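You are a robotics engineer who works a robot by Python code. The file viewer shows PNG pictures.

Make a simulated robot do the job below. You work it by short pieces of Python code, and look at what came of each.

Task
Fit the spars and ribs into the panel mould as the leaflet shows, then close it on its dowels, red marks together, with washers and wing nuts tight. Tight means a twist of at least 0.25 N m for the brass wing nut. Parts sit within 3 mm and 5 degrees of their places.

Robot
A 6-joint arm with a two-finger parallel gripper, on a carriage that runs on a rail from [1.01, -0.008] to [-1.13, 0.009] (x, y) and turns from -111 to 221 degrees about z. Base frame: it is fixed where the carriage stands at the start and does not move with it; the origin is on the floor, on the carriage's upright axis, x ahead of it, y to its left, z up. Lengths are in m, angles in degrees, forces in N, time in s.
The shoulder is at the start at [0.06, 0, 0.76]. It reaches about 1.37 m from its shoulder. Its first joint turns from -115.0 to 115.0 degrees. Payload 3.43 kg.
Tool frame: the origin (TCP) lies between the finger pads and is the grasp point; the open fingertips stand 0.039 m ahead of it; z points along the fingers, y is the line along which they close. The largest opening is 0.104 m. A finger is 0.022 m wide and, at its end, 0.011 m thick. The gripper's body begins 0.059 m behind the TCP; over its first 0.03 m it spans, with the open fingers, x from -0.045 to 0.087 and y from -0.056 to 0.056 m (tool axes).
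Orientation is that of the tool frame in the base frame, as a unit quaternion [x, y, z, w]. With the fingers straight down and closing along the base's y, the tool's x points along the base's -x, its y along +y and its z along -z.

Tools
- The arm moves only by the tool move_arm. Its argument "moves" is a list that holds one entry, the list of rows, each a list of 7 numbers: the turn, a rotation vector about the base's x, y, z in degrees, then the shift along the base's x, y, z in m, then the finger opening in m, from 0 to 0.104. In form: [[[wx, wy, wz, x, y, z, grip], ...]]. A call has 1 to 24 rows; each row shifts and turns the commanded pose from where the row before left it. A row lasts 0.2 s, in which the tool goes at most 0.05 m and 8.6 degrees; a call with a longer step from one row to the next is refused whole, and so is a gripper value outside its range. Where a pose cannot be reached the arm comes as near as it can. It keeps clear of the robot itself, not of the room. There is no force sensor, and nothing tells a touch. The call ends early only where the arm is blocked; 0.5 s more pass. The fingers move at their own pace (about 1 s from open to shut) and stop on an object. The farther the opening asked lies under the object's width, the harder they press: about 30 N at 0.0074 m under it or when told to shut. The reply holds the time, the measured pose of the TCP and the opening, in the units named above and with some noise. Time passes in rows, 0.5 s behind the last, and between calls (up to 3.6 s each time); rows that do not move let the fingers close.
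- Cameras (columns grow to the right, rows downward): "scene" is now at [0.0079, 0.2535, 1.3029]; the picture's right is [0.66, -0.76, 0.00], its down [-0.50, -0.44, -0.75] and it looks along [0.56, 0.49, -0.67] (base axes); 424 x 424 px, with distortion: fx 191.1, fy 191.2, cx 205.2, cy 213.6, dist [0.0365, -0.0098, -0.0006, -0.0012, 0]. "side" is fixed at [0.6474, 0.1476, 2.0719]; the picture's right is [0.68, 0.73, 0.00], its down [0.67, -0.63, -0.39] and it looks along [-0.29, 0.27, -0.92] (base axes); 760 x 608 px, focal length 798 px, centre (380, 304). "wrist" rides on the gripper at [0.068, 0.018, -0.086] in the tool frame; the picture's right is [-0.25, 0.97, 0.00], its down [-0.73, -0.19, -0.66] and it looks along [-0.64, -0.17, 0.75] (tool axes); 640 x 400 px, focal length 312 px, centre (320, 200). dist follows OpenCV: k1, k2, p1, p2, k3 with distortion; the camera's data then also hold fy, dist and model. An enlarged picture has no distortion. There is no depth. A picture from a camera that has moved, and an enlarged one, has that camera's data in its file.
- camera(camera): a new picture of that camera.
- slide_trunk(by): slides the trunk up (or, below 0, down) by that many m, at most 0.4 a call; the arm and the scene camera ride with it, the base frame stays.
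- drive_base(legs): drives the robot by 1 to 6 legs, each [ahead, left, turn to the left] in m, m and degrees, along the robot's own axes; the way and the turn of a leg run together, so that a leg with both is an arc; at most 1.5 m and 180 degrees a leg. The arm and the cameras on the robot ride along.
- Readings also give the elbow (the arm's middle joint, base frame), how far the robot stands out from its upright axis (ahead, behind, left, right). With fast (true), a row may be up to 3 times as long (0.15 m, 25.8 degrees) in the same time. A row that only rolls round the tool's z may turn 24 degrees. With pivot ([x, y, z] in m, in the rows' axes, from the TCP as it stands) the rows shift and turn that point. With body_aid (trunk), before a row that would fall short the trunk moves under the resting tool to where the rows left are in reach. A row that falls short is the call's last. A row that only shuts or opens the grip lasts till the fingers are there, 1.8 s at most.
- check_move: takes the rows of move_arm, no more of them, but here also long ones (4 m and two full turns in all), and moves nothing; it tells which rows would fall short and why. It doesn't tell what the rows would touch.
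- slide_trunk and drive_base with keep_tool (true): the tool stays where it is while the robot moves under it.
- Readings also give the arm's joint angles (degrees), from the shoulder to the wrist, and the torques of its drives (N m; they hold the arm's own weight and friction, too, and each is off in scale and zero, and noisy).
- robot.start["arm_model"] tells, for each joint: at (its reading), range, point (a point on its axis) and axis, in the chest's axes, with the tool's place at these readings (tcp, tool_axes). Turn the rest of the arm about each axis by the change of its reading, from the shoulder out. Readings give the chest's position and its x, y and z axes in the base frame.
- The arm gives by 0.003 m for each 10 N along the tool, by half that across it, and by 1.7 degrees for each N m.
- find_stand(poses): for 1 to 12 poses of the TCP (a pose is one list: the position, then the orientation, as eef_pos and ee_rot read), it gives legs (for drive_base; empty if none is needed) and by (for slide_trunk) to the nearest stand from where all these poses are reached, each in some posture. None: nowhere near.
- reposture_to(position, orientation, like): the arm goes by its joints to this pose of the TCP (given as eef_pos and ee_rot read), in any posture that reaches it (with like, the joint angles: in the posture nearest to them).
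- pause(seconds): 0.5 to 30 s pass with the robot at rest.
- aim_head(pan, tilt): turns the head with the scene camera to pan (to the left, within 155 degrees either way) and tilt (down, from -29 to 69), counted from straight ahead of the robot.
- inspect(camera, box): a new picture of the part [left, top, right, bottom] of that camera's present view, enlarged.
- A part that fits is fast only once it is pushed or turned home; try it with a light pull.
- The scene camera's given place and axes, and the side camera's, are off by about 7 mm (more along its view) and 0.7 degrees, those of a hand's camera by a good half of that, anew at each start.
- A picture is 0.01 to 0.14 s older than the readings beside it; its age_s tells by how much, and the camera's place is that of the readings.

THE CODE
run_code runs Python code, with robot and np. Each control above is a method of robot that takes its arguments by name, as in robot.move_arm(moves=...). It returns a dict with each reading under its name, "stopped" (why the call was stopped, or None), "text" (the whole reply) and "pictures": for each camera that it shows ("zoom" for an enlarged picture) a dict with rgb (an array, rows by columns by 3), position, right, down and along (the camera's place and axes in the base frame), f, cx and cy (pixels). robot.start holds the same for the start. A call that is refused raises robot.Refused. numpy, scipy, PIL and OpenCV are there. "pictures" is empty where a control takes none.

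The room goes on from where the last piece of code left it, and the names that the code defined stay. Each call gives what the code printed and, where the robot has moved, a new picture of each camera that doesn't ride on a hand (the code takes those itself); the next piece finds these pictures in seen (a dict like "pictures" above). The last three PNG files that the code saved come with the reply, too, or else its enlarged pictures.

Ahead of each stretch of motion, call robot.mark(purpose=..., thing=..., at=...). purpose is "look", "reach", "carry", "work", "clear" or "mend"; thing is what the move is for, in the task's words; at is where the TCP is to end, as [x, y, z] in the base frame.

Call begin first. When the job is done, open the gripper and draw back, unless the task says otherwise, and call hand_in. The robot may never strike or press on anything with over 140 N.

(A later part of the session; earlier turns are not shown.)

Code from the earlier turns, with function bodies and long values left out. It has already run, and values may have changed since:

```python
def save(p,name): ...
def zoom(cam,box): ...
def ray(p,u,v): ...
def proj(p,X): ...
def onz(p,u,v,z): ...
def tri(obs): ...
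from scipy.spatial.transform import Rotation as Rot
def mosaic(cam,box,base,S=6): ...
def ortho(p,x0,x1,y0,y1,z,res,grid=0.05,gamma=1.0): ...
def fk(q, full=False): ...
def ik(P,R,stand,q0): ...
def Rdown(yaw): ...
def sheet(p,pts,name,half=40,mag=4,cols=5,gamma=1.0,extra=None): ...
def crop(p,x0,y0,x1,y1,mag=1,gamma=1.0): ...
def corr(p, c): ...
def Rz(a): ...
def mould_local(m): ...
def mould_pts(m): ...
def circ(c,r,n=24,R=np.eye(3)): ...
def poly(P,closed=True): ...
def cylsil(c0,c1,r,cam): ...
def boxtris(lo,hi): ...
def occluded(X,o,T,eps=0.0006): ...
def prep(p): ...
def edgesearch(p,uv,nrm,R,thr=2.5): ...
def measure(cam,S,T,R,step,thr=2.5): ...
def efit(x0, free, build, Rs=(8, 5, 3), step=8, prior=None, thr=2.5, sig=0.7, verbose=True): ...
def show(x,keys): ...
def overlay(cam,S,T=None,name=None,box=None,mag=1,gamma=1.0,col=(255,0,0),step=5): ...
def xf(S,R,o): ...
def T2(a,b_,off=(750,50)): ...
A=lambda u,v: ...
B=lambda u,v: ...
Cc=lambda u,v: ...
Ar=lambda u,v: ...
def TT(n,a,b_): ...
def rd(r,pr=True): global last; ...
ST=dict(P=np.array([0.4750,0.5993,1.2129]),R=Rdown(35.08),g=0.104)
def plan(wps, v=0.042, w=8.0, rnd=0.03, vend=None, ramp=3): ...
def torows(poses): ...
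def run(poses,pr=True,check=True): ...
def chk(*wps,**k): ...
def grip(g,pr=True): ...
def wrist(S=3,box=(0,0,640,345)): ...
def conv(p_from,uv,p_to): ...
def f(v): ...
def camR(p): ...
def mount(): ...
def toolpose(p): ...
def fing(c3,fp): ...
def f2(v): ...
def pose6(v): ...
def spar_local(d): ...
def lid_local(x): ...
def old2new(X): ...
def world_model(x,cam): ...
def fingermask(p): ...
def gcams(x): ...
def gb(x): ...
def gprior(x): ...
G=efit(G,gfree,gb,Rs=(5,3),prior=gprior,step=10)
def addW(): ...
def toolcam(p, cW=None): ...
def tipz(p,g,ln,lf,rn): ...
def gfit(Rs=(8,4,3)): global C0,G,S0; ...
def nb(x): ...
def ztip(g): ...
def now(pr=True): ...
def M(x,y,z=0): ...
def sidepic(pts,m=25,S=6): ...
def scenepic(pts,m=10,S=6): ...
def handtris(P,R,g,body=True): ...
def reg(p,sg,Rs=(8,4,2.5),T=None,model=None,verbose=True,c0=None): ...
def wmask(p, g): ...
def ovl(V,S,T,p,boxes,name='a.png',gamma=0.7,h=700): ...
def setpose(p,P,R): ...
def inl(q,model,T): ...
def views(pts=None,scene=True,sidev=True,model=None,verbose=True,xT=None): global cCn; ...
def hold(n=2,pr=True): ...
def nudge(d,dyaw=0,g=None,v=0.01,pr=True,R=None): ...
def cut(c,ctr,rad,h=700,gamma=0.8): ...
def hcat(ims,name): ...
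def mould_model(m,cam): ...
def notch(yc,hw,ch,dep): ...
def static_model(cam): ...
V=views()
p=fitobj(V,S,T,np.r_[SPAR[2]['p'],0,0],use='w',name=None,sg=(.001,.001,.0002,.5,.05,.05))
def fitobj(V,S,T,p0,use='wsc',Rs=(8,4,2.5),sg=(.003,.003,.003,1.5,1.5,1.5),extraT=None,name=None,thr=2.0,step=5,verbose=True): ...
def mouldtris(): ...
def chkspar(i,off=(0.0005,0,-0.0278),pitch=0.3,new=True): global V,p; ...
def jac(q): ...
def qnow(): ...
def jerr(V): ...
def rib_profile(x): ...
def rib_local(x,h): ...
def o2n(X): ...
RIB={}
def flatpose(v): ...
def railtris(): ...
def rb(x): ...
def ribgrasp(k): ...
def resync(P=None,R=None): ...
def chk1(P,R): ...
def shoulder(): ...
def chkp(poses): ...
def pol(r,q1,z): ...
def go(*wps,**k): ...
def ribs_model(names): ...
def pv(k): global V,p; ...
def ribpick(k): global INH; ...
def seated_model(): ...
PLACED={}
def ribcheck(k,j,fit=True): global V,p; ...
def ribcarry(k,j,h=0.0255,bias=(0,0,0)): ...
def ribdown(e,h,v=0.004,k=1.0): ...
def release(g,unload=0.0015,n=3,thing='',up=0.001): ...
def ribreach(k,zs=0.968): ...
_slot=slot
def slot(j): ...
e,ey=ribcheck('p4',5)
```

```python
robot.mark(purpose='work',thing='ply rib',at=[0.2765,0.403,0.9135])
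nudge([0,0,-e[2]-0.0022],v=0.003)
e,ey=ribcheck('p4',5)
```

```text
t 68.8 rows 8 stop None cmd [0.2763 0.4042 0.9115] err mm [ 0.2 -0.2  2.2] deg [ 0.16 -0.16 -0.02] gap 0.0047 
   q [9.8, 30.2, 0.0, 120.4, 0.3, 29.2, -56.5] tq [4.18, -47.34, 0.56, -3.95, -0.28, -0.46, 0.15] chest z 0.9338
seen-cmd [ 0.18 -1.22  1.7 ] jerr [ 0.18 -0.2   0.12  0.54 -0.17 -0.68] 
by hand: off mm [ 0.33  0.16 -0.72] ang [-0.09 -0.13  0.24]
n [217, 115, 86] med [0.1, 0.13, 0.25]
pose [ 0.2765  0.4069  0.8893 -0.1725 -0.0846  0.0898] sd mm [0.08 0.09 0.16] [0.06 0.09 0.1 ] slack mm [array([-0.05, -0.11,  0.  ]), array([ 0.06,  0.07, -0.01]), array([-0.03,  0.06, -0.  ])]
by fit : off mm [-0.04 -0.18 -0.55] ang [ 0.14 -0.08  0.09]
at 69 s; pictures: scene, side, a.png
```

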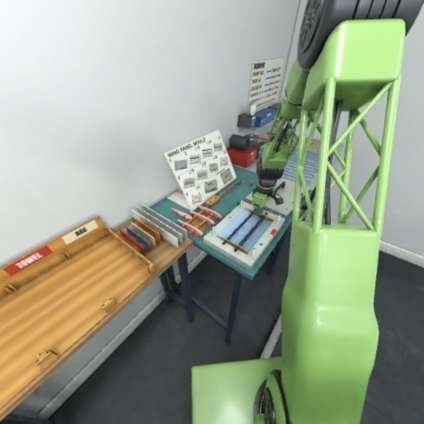

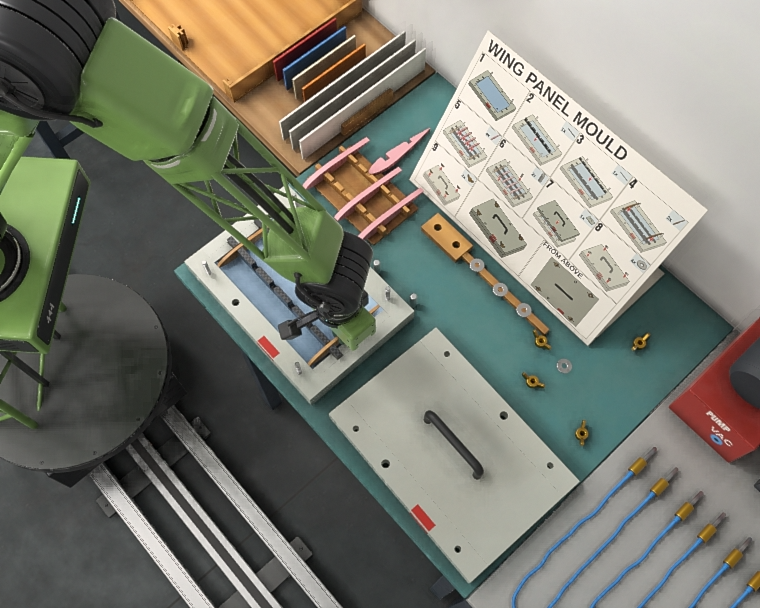

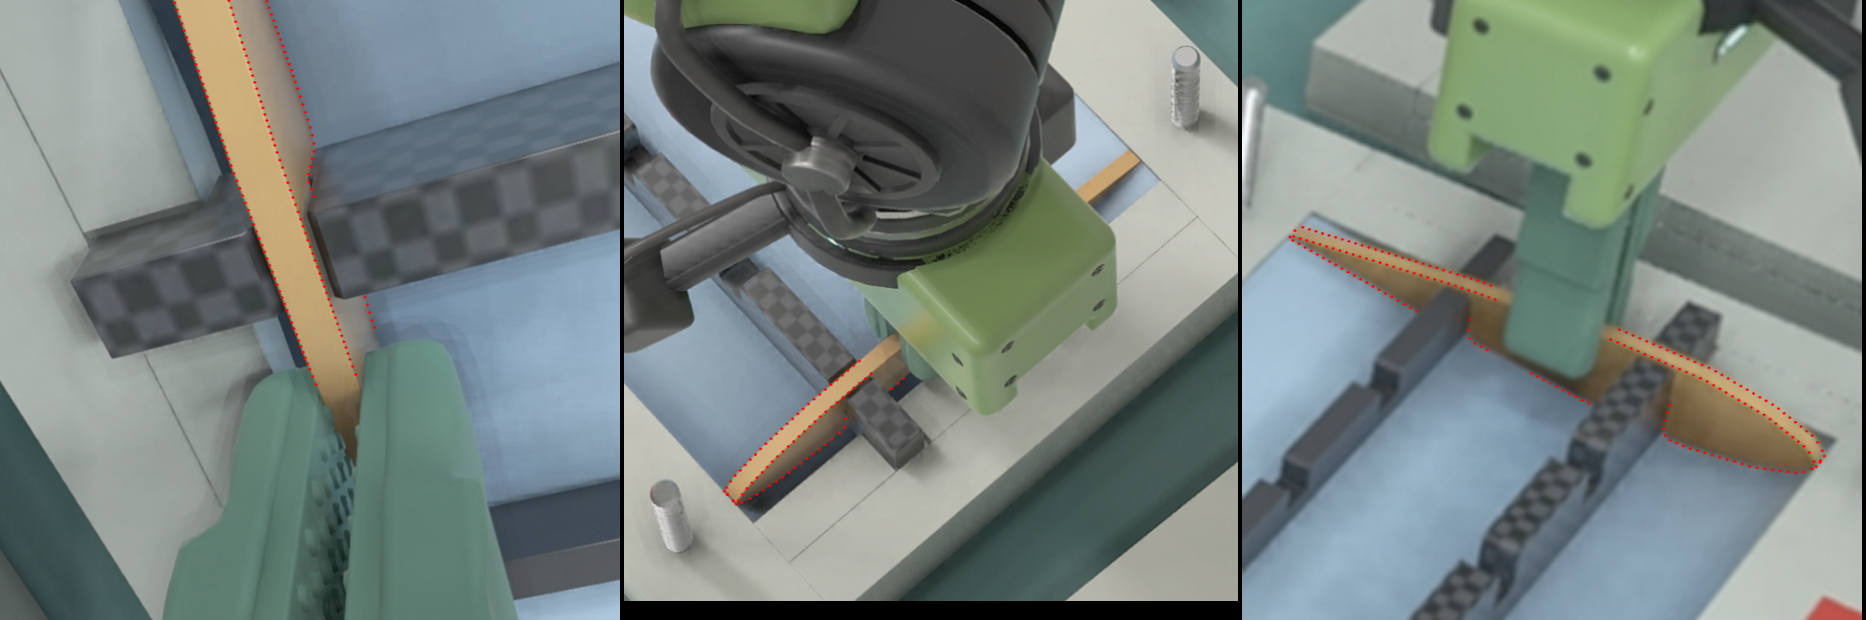

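```python
PLACED['p4']=p.copy()
def ribpick(k):
    global INH
    Pg,_=ribgrasp(k)
    go((ST['P']+(Pg-V['P'])*[0.8,0.8,1],),v=0.01)
    grip(0.005 if k[0]!='p' else 0.0)
    pv(k)
    R,o=pose6(np.r_[RIB[k][:4],0,0]);INH=(V['R'].T@R,V['R'].T@(o-V['P']));print('in hand',INH[1]*1000,Rot.from_matrix(Rdown(90)@INH[0]).as_rotvec(degrees=True))
    INH[1][1]=0.3*INH[1][1]
release(0.012,thing='ply rib')
ribreach('r0')
```

```text
t 69.9 rows 4 stop None cmd [0.2763 0.4042 0.914 ] err mm [-0.1  0.8 -1.1] deg [ 0.16 -0.16 -0.02] gap 0.012 
   q [9.8, 30.1, 0.0, 120.4, 0.3, 29.3, -56.5] tq [5.15, -49.51, 1.29, -4.95, -0.15, -0.61, 0.14] chest z 0.9338
t 73.1 rows 14 stop None cmd [0.0238 0.6102 0.9171] err mm [-1.  -0.8  0.3] deg [ 0.08 -0.24  0.02] gap 0.0177 
   q [-19.5, 29.0, 0.0, 122.4, 0.0, 28.4, -27.0] tq [4.7, -47.32, 1.6, -3.94, -0.26, -0.53, 0.09] chest z 0.9338
seen [0.0227 0.6077 0.9187] seen-cmd [-1.1195 -2.5041  1.6305] [0.22 0.11 0.09] jerr [ 0.08 -0.29  0.34  0.43 -0.2  -0.55]
at 73 s; pictures: scene, side, a.png
```

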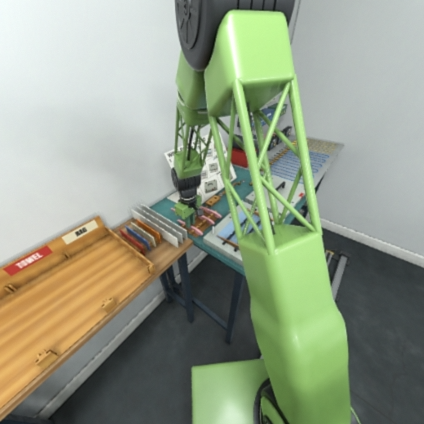

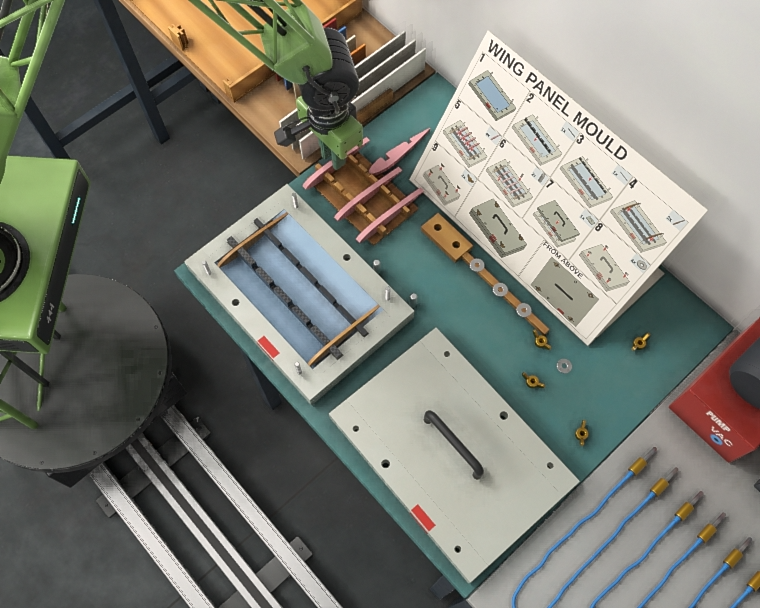

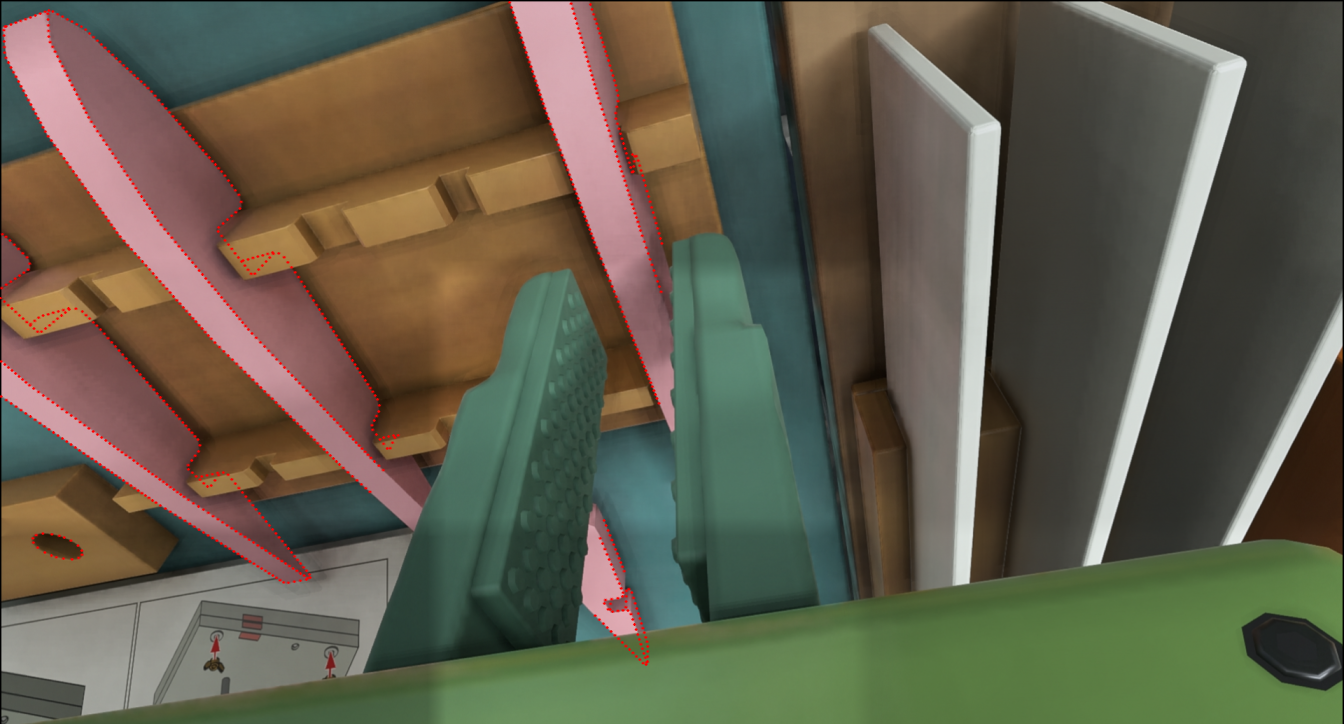

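```python
ribpick('r0')
ribcarry('r0',1,bias=(0.0005,0.0019,-0.0005))
e,ey=ribcheck('r0',1)
```

```text
t 74.3 rows 5 stop None cmd [0.024  0.611  0.8964] err mm [-0.3 -1.7  0.4] deg [ 0.08 -0.24  0.02] gap 0.0177 
   q [-19.4, 30.6, 0.0, 123.1, 0.0, 26.1, -27.1] tq [4.32, -49.65, 1.02, -3.76, -0.37, -0.59, 0.1] chest z 0.9338
t 74.9 rows 1 stop None cmd [0.024  0.611  0.8964] err mm [-0.5 -1.7  0.6] deg [ 0.08 -0.24  0.02] gap 0.0091 
   q [-19.5, 30.6, 0.0, 123.1, 0.1, 26.1, -27.1] tq [5.55, -48.52, -0.09, -4.28, -0.35, -0.53, 0.13] chest z 0.9338
seen [0.0227 0.6084 0.8982] seen-cmd [-1.2891 -2.5774  1.7326] [ 0.05  0.23 -0.03] jerr [ 0.08 -0.26  0.27  0.51  0.05 -0.5 ]
in hand [-5.2607 -0.2827 18.5432] [-0.0456 -0.2278  0.0339]
t 78.0 rows 13 stop None cmd [0.093  0.4048 0.9334] err mm [ 0.2  0.4 -1. ] deg [ 0.08 -0.24 -0.02] gap 0.0091 
   q [-1.8, 21.6, 0.0, 136.7, 0.2, 21.5, -44.9] tq [4.7, -38.01, 0.57, -2.62, -0.41, -0.55, 0.08] chest z 0.9338
seen-cmd [-0.72 -1.18 -0.61] jerr [ 0.11 -0.05  0.27  0.47 -0.44 -0.61] 
by hand: off mm [-0.21  0.81 24.42] ang [ 0.1  -0.26  0.22]
n [263, 187, 99] med [0.13, 0.19, 0.16]
pose [ 0.0923  0.4091  0.9152 -0.2421 -0.1868  0.0769] sd mm [0.08 0.08 0.12] [0.03 0.09 0.06] slack mm [array([-0.17, -0.01,  0.13]), array([ 0.18,  0.  , -0.08]), array([-0.22,  0.01, -0.19])]
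by fit : off mm [-0.29  0.9  25.28] ang [ 0.07 -0.19  0.08]
at 78 s; pictures: scene, side, a.png
```

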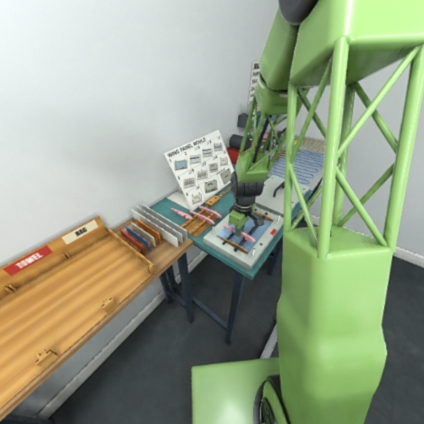

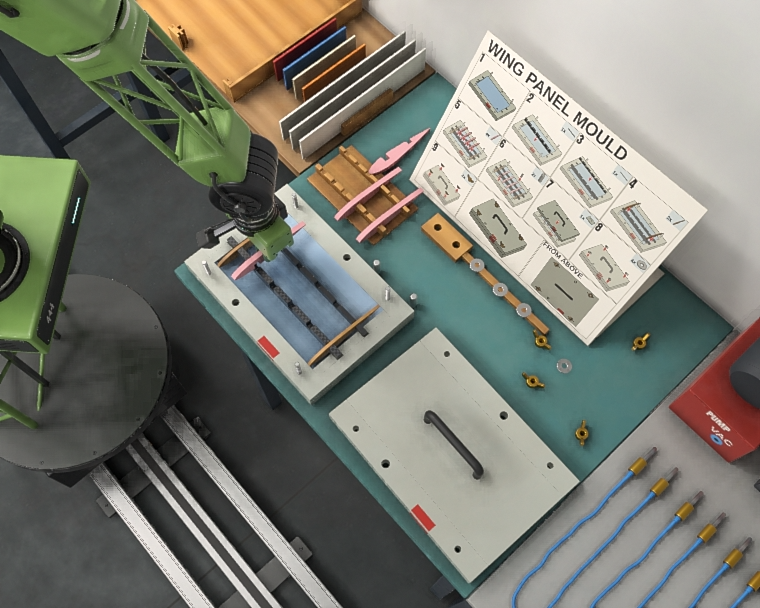

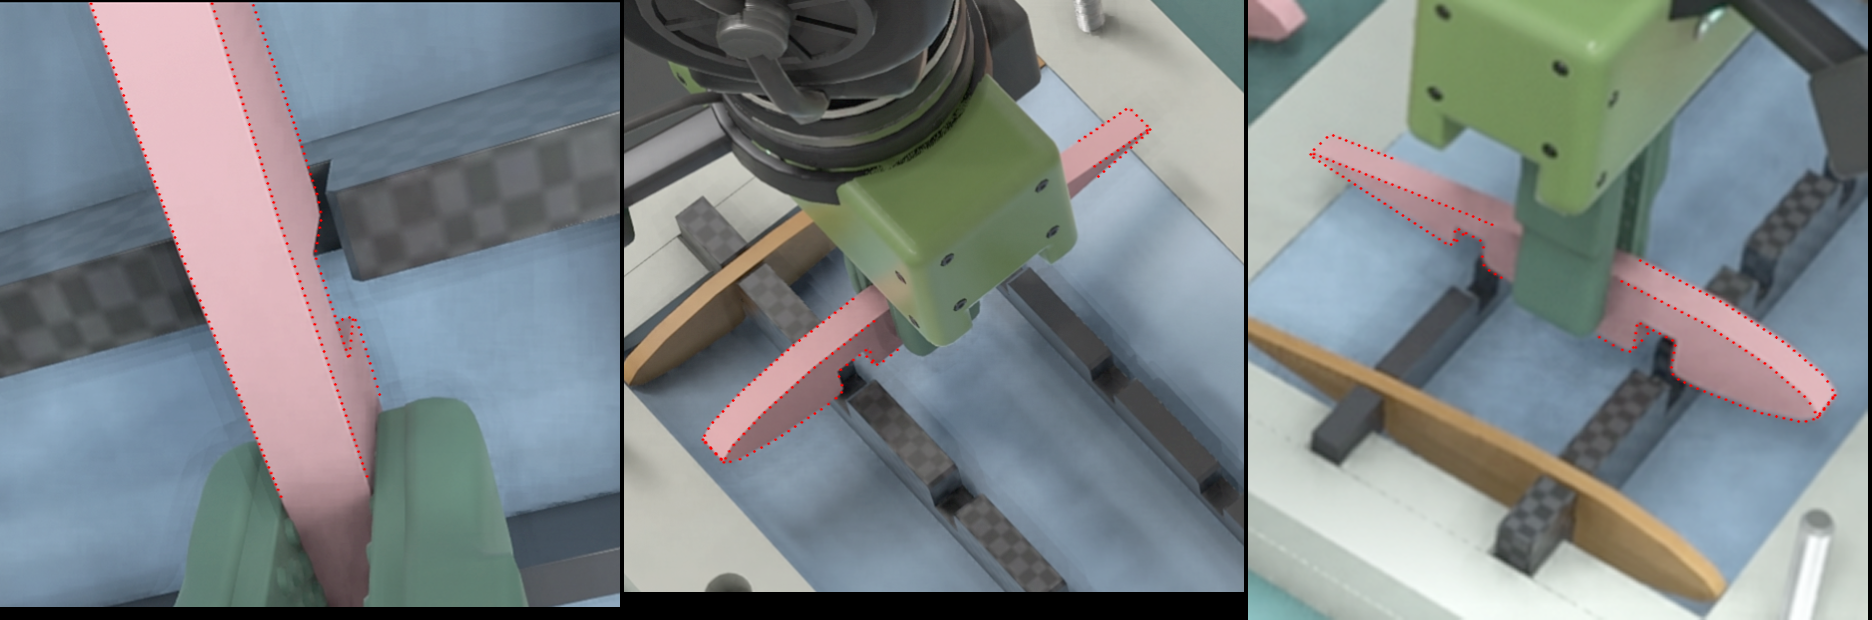

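```python
def upd():
    global INH
    R,o=pose6(p);INH=(INH[0],V['R'].T@(o-V['P']))
def ribinsert(k,j):
    global e,ey
    upd()
    ribdown(e,0.0125,k=0.7)
    e,ey=ribcheck(k,j)
    if np.abs(e[:2]).max()>0.0011 or abs(ey)>0.7: print('not lined up');return
    o,_=slot(j)
    robot.mark(purpose='work',thing='foam rib',at=[float(a) for a in o+[0,-0.005,0.018]])
    d=np.array([-e[0]*0.5,-e[1]*0.5,-e[2]-0.002])
    go((ST['P']+d*[1,1,0.1],),(ST['P']+d,),v=0.003,rnd=0.001)
    e,ey=ribcheck(k,j)
ribinsert('r0',1)
```

```text
t 79.4 rows 6 stop None cmd [0.0932 0.4042 0.9206] err mm [-0.2 -0.9  1. ] deg [ 0.08 -0.24 -0.02] gap 0.0088 
   q [-1.7, 22.6, 0.0, 137.3, 0.2, 19.9, -45.0] tq [4.5, -39.38, 0.42, -1.63, -0.33, -0.55, 0.05] chest z 0.9338
seen-cmd [-0.76 -1.7   0.72] jerr [ 0.14 -0.18  0.25  0.47 -0.26 -0.66] 
by hand: off mm [-0.13 -0.25 13.82] ang [ 0.1  -0.25  0.2 ]
n [256, 180, 93] med [0.14, 0.18, 0.2]
pose [ 0.0925  0.4079  0.9038 -0.2147 -0.1452  0.0568] sd mm [0.08 0.08 0.12] [0.03 0.09 0.06] slack mm [array([-0.15, -0.04,  0.14]), array([ 0.15,  0.02, -0.06]), array([-0.21,  0.05, -0.15])]
by fit : off mm [-0.12 -0.29 13.88] ang [ 0.09 -0.15  0.06]
t 81.2 rows 8 stop None cmd [0.0932 0.4043 0.9048] err mm [ 1.  -1.1  1.9] deg [ 0.08 -0.24 -0.02] gap 0.0088 
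   q [-1.7, 24.0, 0.0, 137.9, 0.4, 17.9, -45.2] tq [5.17, -39.29, 0.18, -0.96, -0.29, -0.67, 0.28] chest z 0.9339
seen-cmd [-0.76 -1.63  1.48] jerr [ 0.08 -0.27  0.27  0.11 -0.32 -0.28] 
by hand: off mm [-0.02 -0.04 -1.29] ang [ 0.12 -0.43  0.2 ]
n [222, 166, 81] med [0.07, 0.13, 0.17]
pose [ 0.0928  0.4083  0.8886 -0.162  -0.1778 -0.0242] sd mm [0.08 0.08 0.13] [0.03 0.09 0.07] slack mm [array([0.07, 0.22, 0.2 ]), array([ 0.06, -0.15, -0.03]), array([-0.49, -0.05, -0.42])]
by fit : off mm [ 0.26  0.15 -1.29] ang [ 0.15 -0.18 -0.02]
at 81 s; pictures: scene, side, a.png
```

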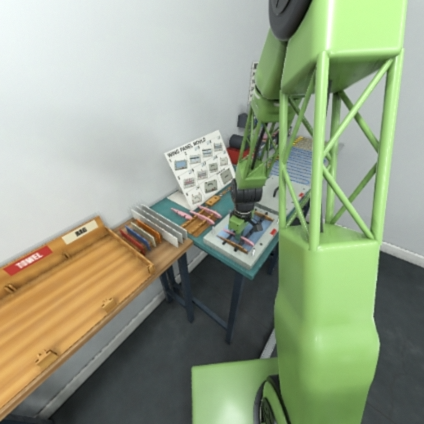

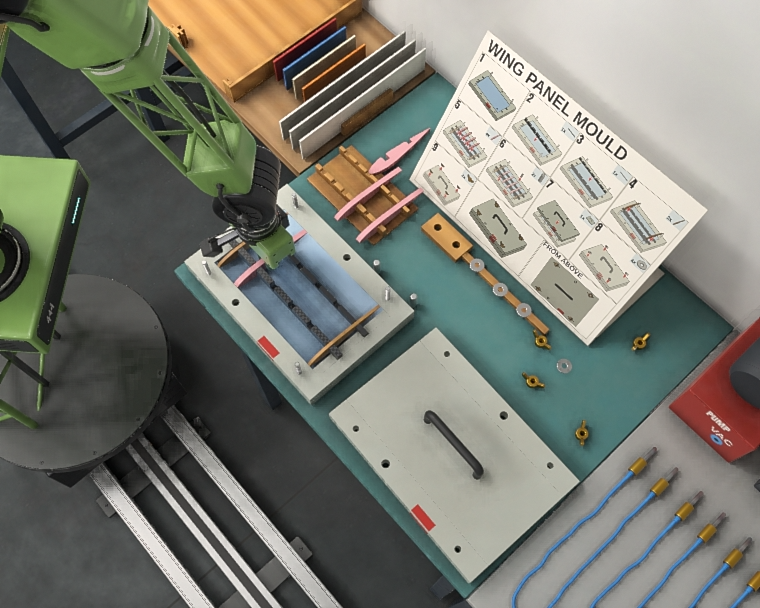

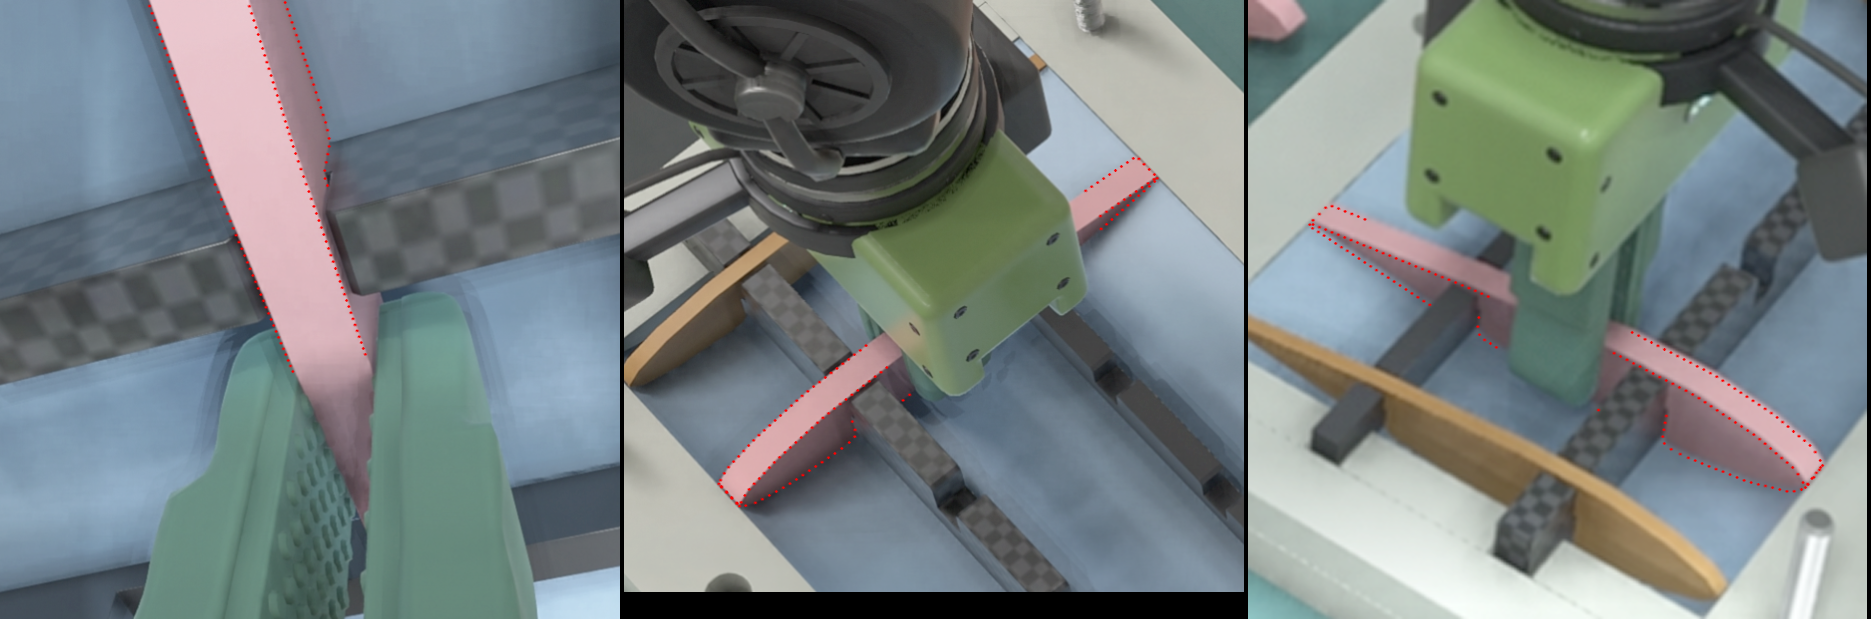

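```python
def placed(k):
    q=p.copy();q[2]=G['z']-0.0004;q[4:]=0;PLACED[k]=q
placed('r0')
release(0.017,thing='foam rib')
ribreach('r3')
assert np.abs(V['P']-ST['P']).max()<0.004
ribpick('r3')
ribcarry('r3',2,bias=(0.0005,0.0016,-0.0005))
e,ey=ribcheck('r3',2)
```

```text
t 82.3 rows 4 stop None cmd [0.0932 0.4043 0.9073] err mm [-1.4 -1.1  1.2] deg [ 0.08 -0.24 -0.02] gap 0.0172 
   q [-1.7, 23.9, 0.0, 138.0, 0.3, 17.9, -45.2] tq [5.04, -40.42, 0.38, -1.49, -0.42, -0.52, 0.14] chest z 0.9338
t 84.9 rows 11 stop None cmd [0.1078 0.6096 0.9171] err mm [-1.9  1.5  0.9] deg [ 0.08 -0.24  0.02] gap 0.0172 
   q [-13.2, 31.2, 0.0, 116.9, 0.1, 31.6, -33.4] tq [4.63, -50.72, 1.1, -4.69, -0.21, -0.61, 0.11] chest z 0.9338
seen [0.1067 0.6093 0.9185] seen-cmd [-1.095  -0.2545  1.3635] [0.2  0.1  0.07] jerr [-0.   -0.16  0.11  0.38 -0.06 -0.4 ]
t 86.0 rows 5 stop None cmd [0.108  0.6086 0.8967] err mm [ 0.3  0.9 -0.2] deg [ 0.08 -0.24  0.02] gap 0.0172 
   q [-13.1, 32.6, 0.0, 117.8, 0.1, 29.4, -33.6] tq [4.49, -51.33, 0.22, -4.36, -0.27, -0.54, 0.14] chest z 0.9338
t 86.6 rows 1 stop None cmd [0.108  0.6086 0.8967] err mm [ 0.   0.8 -0.2] deg [ 0.16 -0.16  0.02] gap 0.0091 
   q [-13.1, 32.6, 0.0, 117.8, 0.1, 29.4, -33.6] tq [5.28, -51.61, 0.43, -4.41, -0.32, -0.59, 0.15] chest z 0.9338
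seen [0.1069 0.6078 0.8984] seen-cmd [-1.0434 -0.7259  1.6369] [-0.3   0.01 -0.21] jerr [-0.09 -0.13 -0.02 -0.33  0.4   0.59]
in hand [-5.3191  0.0319 18.684 ] [ 0.2973 -0.0052  0.2157]
t 89.4 rows 12 stop None cmd [0.1391 0.4042 0.9336] err mm [0.5 0.4 0. ] deg [ 0.16 -0.16 -0.02] gap 0.0091 
   q [1.7, 23.1, 0.0, 132.7, 0.3, 24.0, -48.5] tq [4.83, -41.78, 0.83, -3.82, -0.3, -0.52, 0.1] chest z 0.9338
seen-cmd [-0.68 -1.1  -0.34] jerr [ 0.12 -0.08  0.28  0.52 -0.46 -0.7 ] 
by hand: off mm [-0.17  0.61 24.7 ] ang [ 0.32 -0.07  0.63]
n [261, 188, 105] med [0.11, 0.18, 0.18]
pose [ 0.1387  0.4093  0.9147 -0.2337 -0.2844  0.0042] sd mm [0.08 0.08 0.12] [0.03 0.09 0.06] slack mm [array([0.03, 0.14, 0.16]), array([ 0.05, -0.12, -0.04]), array([-0.33, -0.03, -0.33])]
by fit : off mm [ 0.1   1.35 24.89] ang [ 0.07 -0.28  0.  ]
at 89 s; pictures: scene, side, a.png
```

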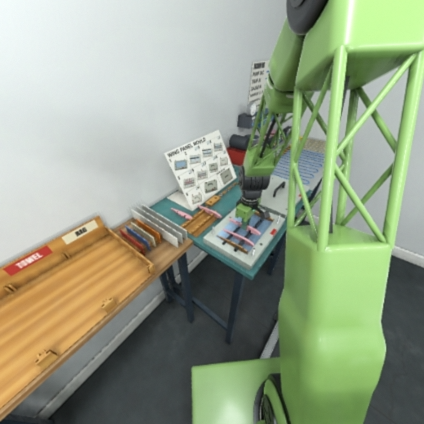

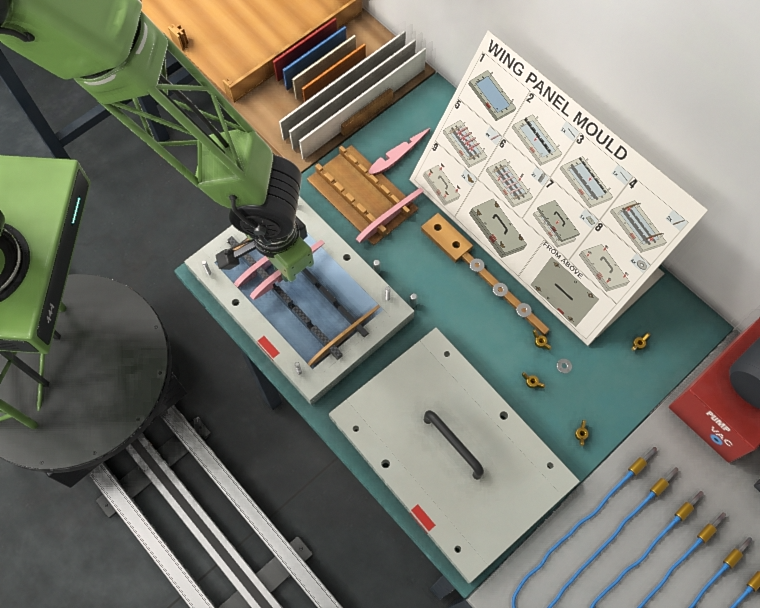

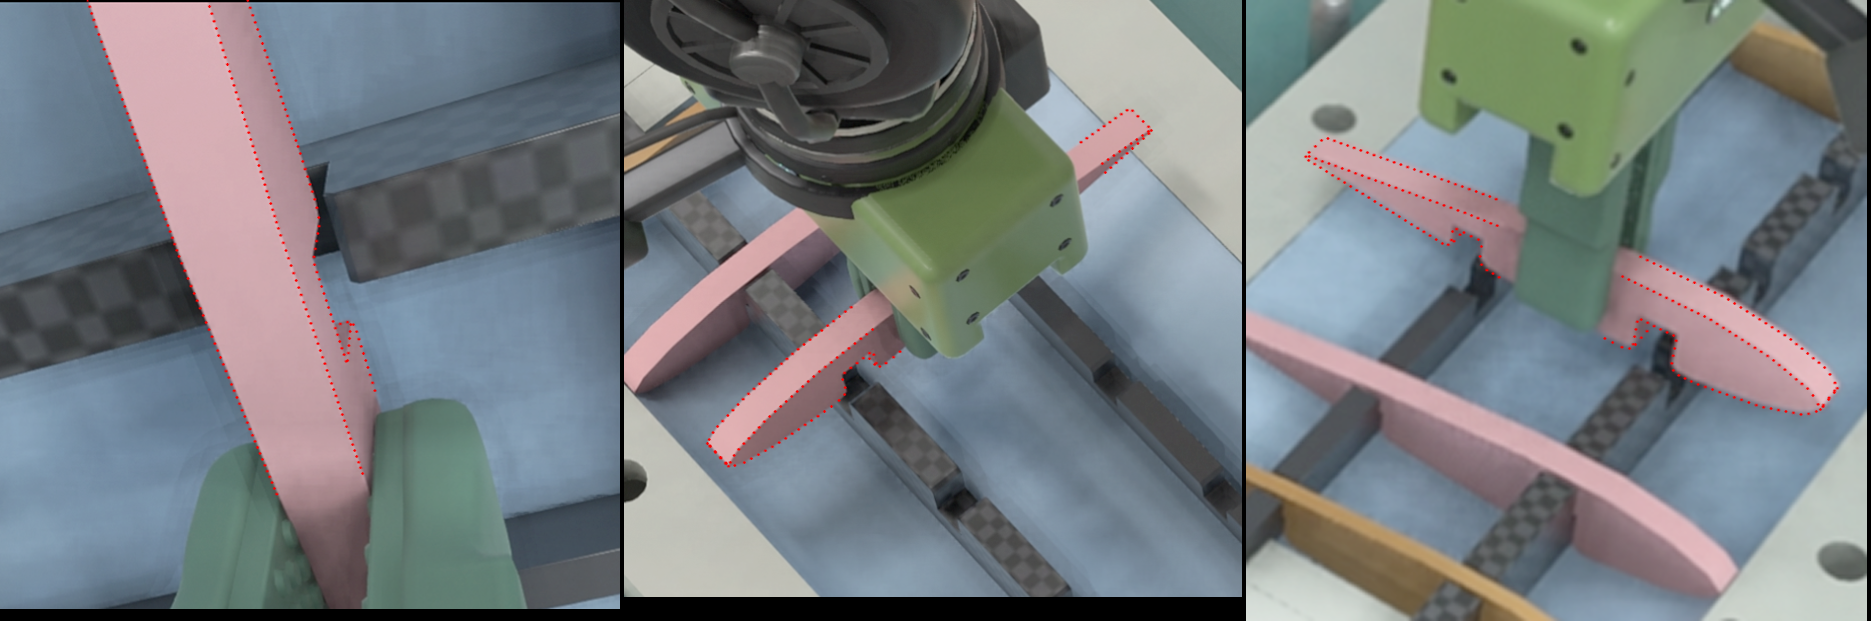

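```python
def upd():
    global INH
    R,o=pose6(p);INH=(V['R'].T@R,V['R'].T@(o-V['P']))
ribinsert('r3',2)
```

```text
t 90.8 rows 6 stop None cmd [0.139  0.4032 0.9212] err mm [-1.   0.6  1.6] deg [ 0.08 -0.24 -0.02] gap 0.0091 
   q [1.8, 24.1, 0.0, 133.3, 0.3, 22.4, -48.6] tq [4.44, -41.8, 1.14, -2.65, -0.39, -0.62, 0.23] chest z 0.9338
seen-cmd [-0.43 -0.94  0.93] jerr [ 0.14 -0.19  0.22  0.63 -0.38 -0.82] 
by hand: off mm [ 0.29  0.59 13.77] ang [ 0.07 -0.33  0.08]
n [258, 185, 100] med [0.13, 0.2, 0.2]
pose [ 0.1389  0.4084  0.9037 -0.206  -0.3054  0.0106] sd mm [0.08 0.08 0.12] [0.03 0.09 0.06] slack mm [array([0.02, 0.07, 0.17]), array([ 0.08, -0.05, -0.03]), array([-0.37,  0.02, -0.34])]
by fit : off mm [ 0.28  0.52 13.8 ] ang [ 0.1  -0.31  0.01]
t 92.5 rows 8 stop None cmd [0.1388 0.403  0.9054] err mm [-0.3 -0.3  3. ] deg [ 0.08 -0.24 -0.02] gap 0.0089 
   q [1.8, 25.4, 0.0, 134.0, 0.2, 20.5, -48.5] tq [4.58, -39.85, 0.73, -0.09, -0.31, -0.3, 0.16] chest z 0.9339
seen-cmd [-0.06 -1.41  2.28] jerr [ 0.19 -0.29  0.13  0.63 -0.08 -0.79] 
by hand: off mm [ 0.51 -0.17 -0.69] ang [-0.02 -0.26 -0.01]
n [224, 166, 88] med [0.09, 0.13, 0.14]
pose [ 0.139   0.4076  0.8892 -0.1919 -0.0849 -0.4536] sd mm [0.08 0.08 0.13] [0.03 0.09 0.07] slack mm [array([-0.02,  0.13,  0.17]), array([ 0.1 , -0.09, -0.04]), array([-0.35,  0.  , -0.3 ])]
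by fit : off mm [ 0.47 -0.29 -0.68] ang [ 0.12 -0.08 -0.45]
at 93 s; pictures: scene, side, a.png
```

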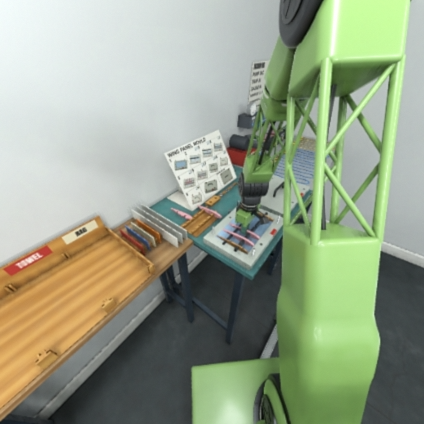

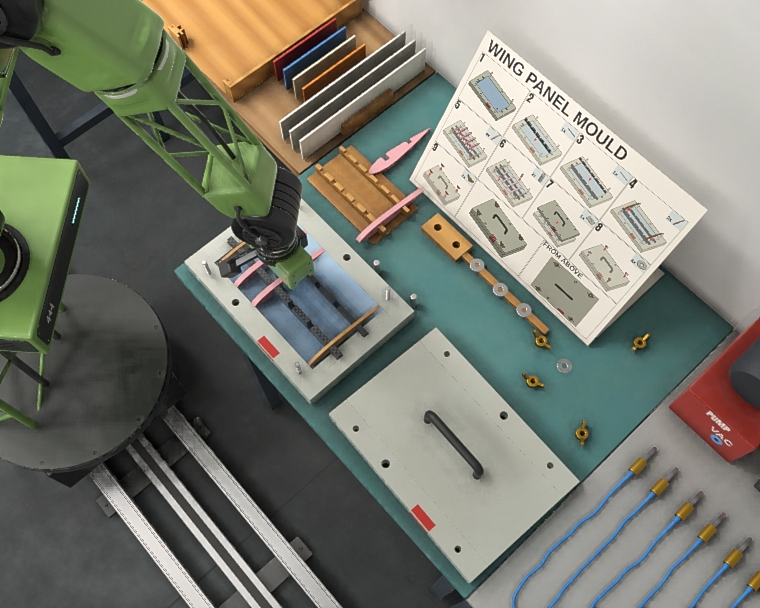

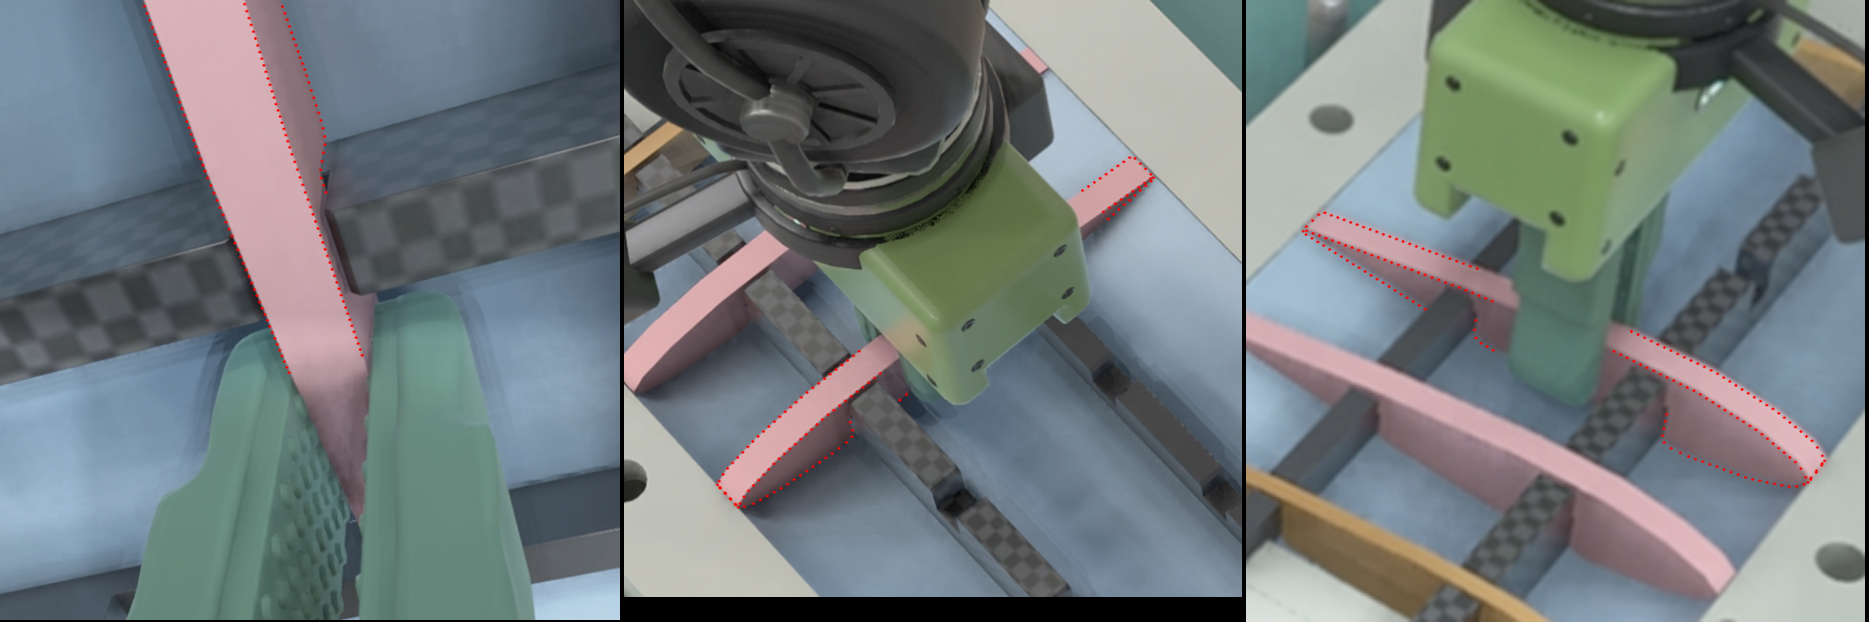

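```python
placed('r3')
release(0.017,thing='foam rib')
ribreach('r5')
assert np.abs(V['P']-ST['P']).max()<0.004
ribpick('r5')
ribcarry('r5',3,bias=(0.0005,0.0011,-0.0005))
e,ey=ribcheck('r5',3)
```

```text
t 93.6 rows 4 stop None cmd [0.1388 0.403  0.9079] err mm [-0.5 -0.3  0.9] deg [ 0.24 -0.08 -0.02] gap 0.0172 
   q [1.9, 25.3, 0.0, 134.0, 0.4, 20.5, -48.8] tq [5.0, -42.2, 1.03, -2.21, -0.25, -0.48, 0.03] chest z 0.9338
t 96.2 rows 11 stop None cmd [0.1638 0.6092 0.9171] err mm [-0.6  0.7  0.6] deg [ 0.24 -0.08  0.02] gap 0.0172 
   q [-9.4, 32.9, 0.0, 112.9, 0.2, 34.0, -37.3] tq [5.02, -53.11, 1.01, -5.61, -0.4, -0.61, 0.07] chest z 0.9338
seen [0.1629 0.6084 0.9182] seen-cmd [-0.9569 -0.8969  1.1418] [0.18 0.05 0.03] jerr [ 0.03 -0.17  0.18  0.26 -0.12 -0.27]
t 97.3 rows 5 stop None cmd [0.1639 0.6088 0.8969] err mm [0.4 0.7 0.7] deg [ 0.24 -0.08  0.02] gap 0.0172 
   q [-9.3, 34.2, 0.0, 113.6, 0.2, 32.0, -37.4] tq [4.58, -54.4, 0.03, -4.91, -0.18, -0.52, 0.18] chest z 0.9338
t 98.1 rows 1 stop None cmd [0.1639 0.6088 0.8969] err mm [0.2 0.8 0.6] deg [0.24 0.08 0.02] gap 0.0093 
   q [-9.3, 34.3, 0.0, 113.6, 0.2, 31.9, -37.4] tq [4.41, -50.94, 1.06, -4.79, -0.29, -0.25, 0.07] chest z 0.9338
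seen [0.163  0.608  0.8981] seen-cmd [-0.8669 -0.7901  1.1547] [ 0.2  -0.06 -0.13] jerr [ 0.01 -0.18  0.21  0.14 -0.23  0.  ]
in hand [-4.706   0.1075 18.4677] [-0.2046  0.061   0.1043]
t 101.0 rows 12 stop None cmd [0.1851 0.404  0.9333] err mm [ 2.2 -0.2  1.4] deg [ 0.24  0.08 -0.02] gap 0.0087 
   q [4.9, 24.9, 0.0, 128.5, 0.4, 26.4, -51.8] tq [4.18, -42.46, 0.84, -3.29, -0.25, -0.6, 0.14] chest z 0.9338
seen-cmd [ 1.13 -1.85  1.18] jerr [ 0.35 -0.15  0.08  0.83 -0.14 -1.11] 
by hand: off mm [ 1.61 -0.62 26.22] ang [0.13 0.12 0.22]
n [261, 181, 100] med [0.11, 0.2, 0.16]
pose [ 0.1863  0.4077  0.9154 -0.2619  0.1352  0.0898] sd mm [0.08 0.08 0.13] [0.03 0.09 0.07] slack mm [array([-0.06,  0.06,  0.15]), array([ 0.07, -0.06, -0.04]), array([-0.13, -0.04, -0.16])]
by fit : off mm [ 1.79  0.07 25.58] ang [0.05 0.14 0.09]
at 101 s; pictures: scene, side, a.png
```

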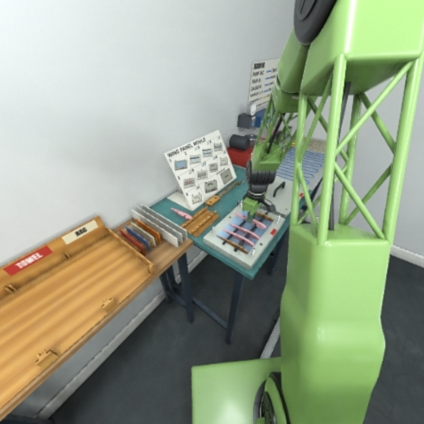

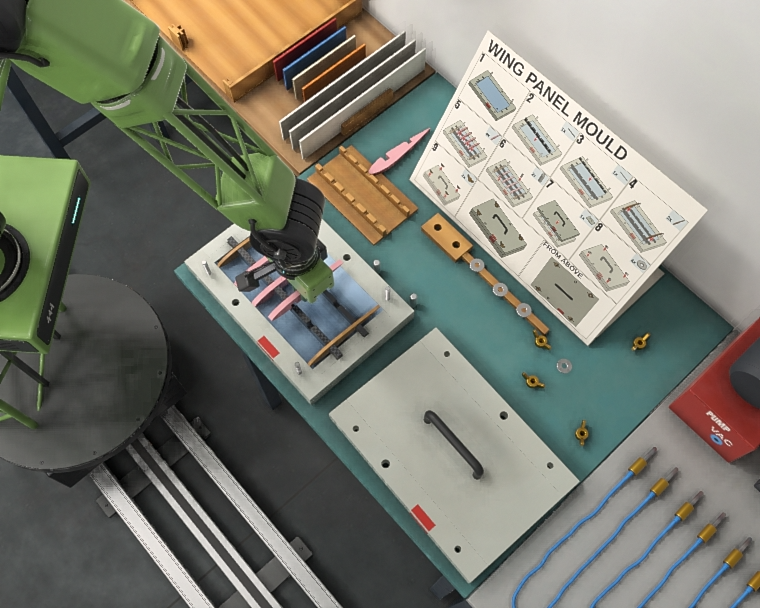

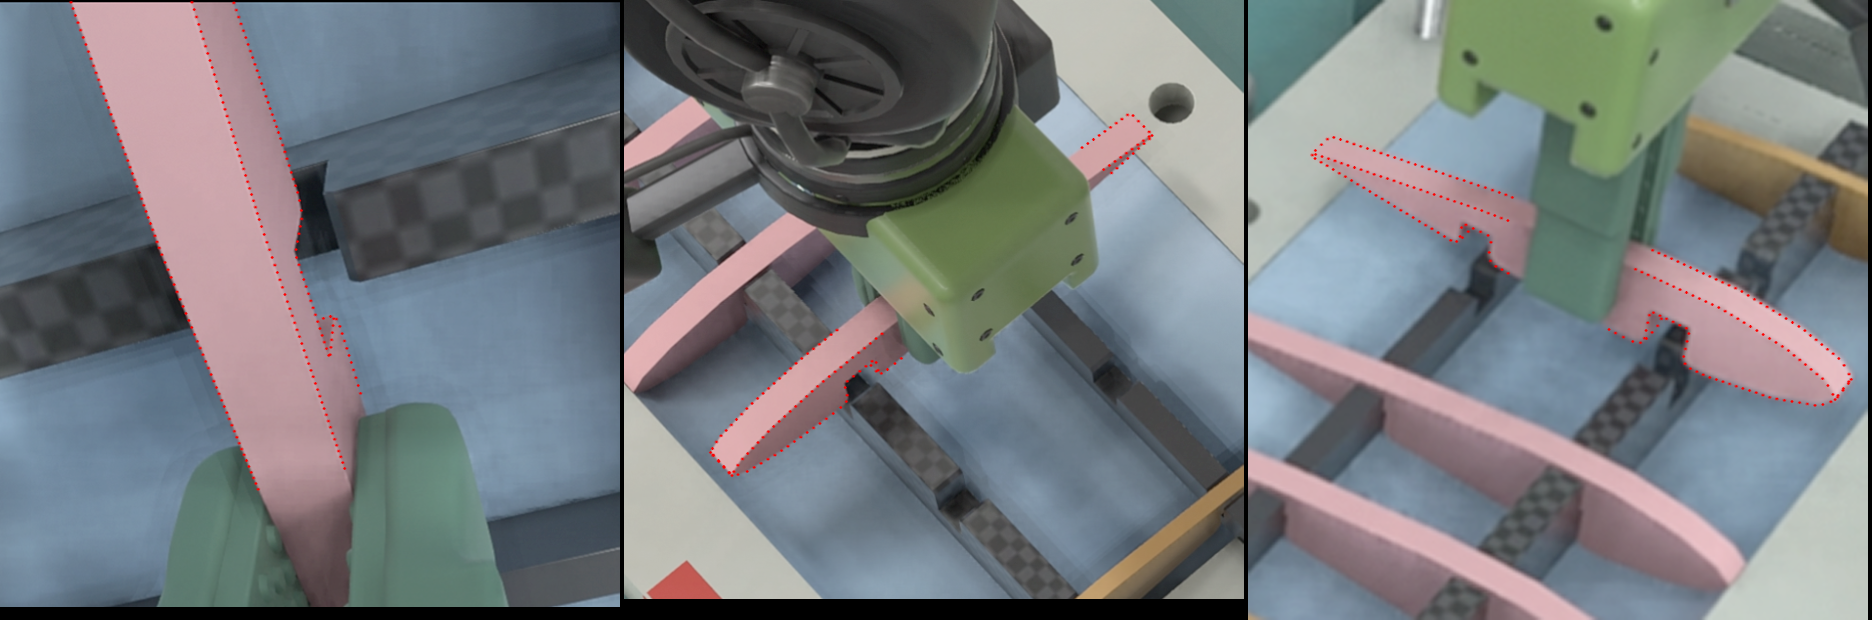

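```python
ribinsert('r5',3)
```

```text
t 102.5 rows 6 stop None cmd [0.1838 0.404  0.9203] err mm [-0.5  0.2  0.4] deg [ 0.16 -0.   -0.02] gap 0.0087 
   q [4.7, 25.8, 0.0, 129.4, 0.4, 24.6, -51.5] tq [4.71, -44.69, 0.09, -2.84, -0.33, -0.49, 0.13] chest z 0.9338
seen-cmd [-0.82 -1.57  0.9 ] jerr [ 0.23 -0.19  0.26  1.04 -0.29 -1.22] 
by hand: off mm [-1.43  0.33 12.22] ang [0.07 0.17 0.14]
n [246, 181, 95] med [0.11, 0.2, 0.15]
pose [ 0.1831  0.4083  0.9021 -0.2316  0.16    0.053 ] sd mm [0.08 0.09 0.13] [0.03 0.09 0.07] slack mm [array([-0.1 ,  0.21,  0.15]), array([ 0.11, -0.16, -0.07]), array([-0.15,  0.02, -0.14])]
by fit : off mm [-1.48  0.69 12.26] ang [0.08 0.16 0.05]
not lined up
at 103 s; pictures: scene, side, a.png
```

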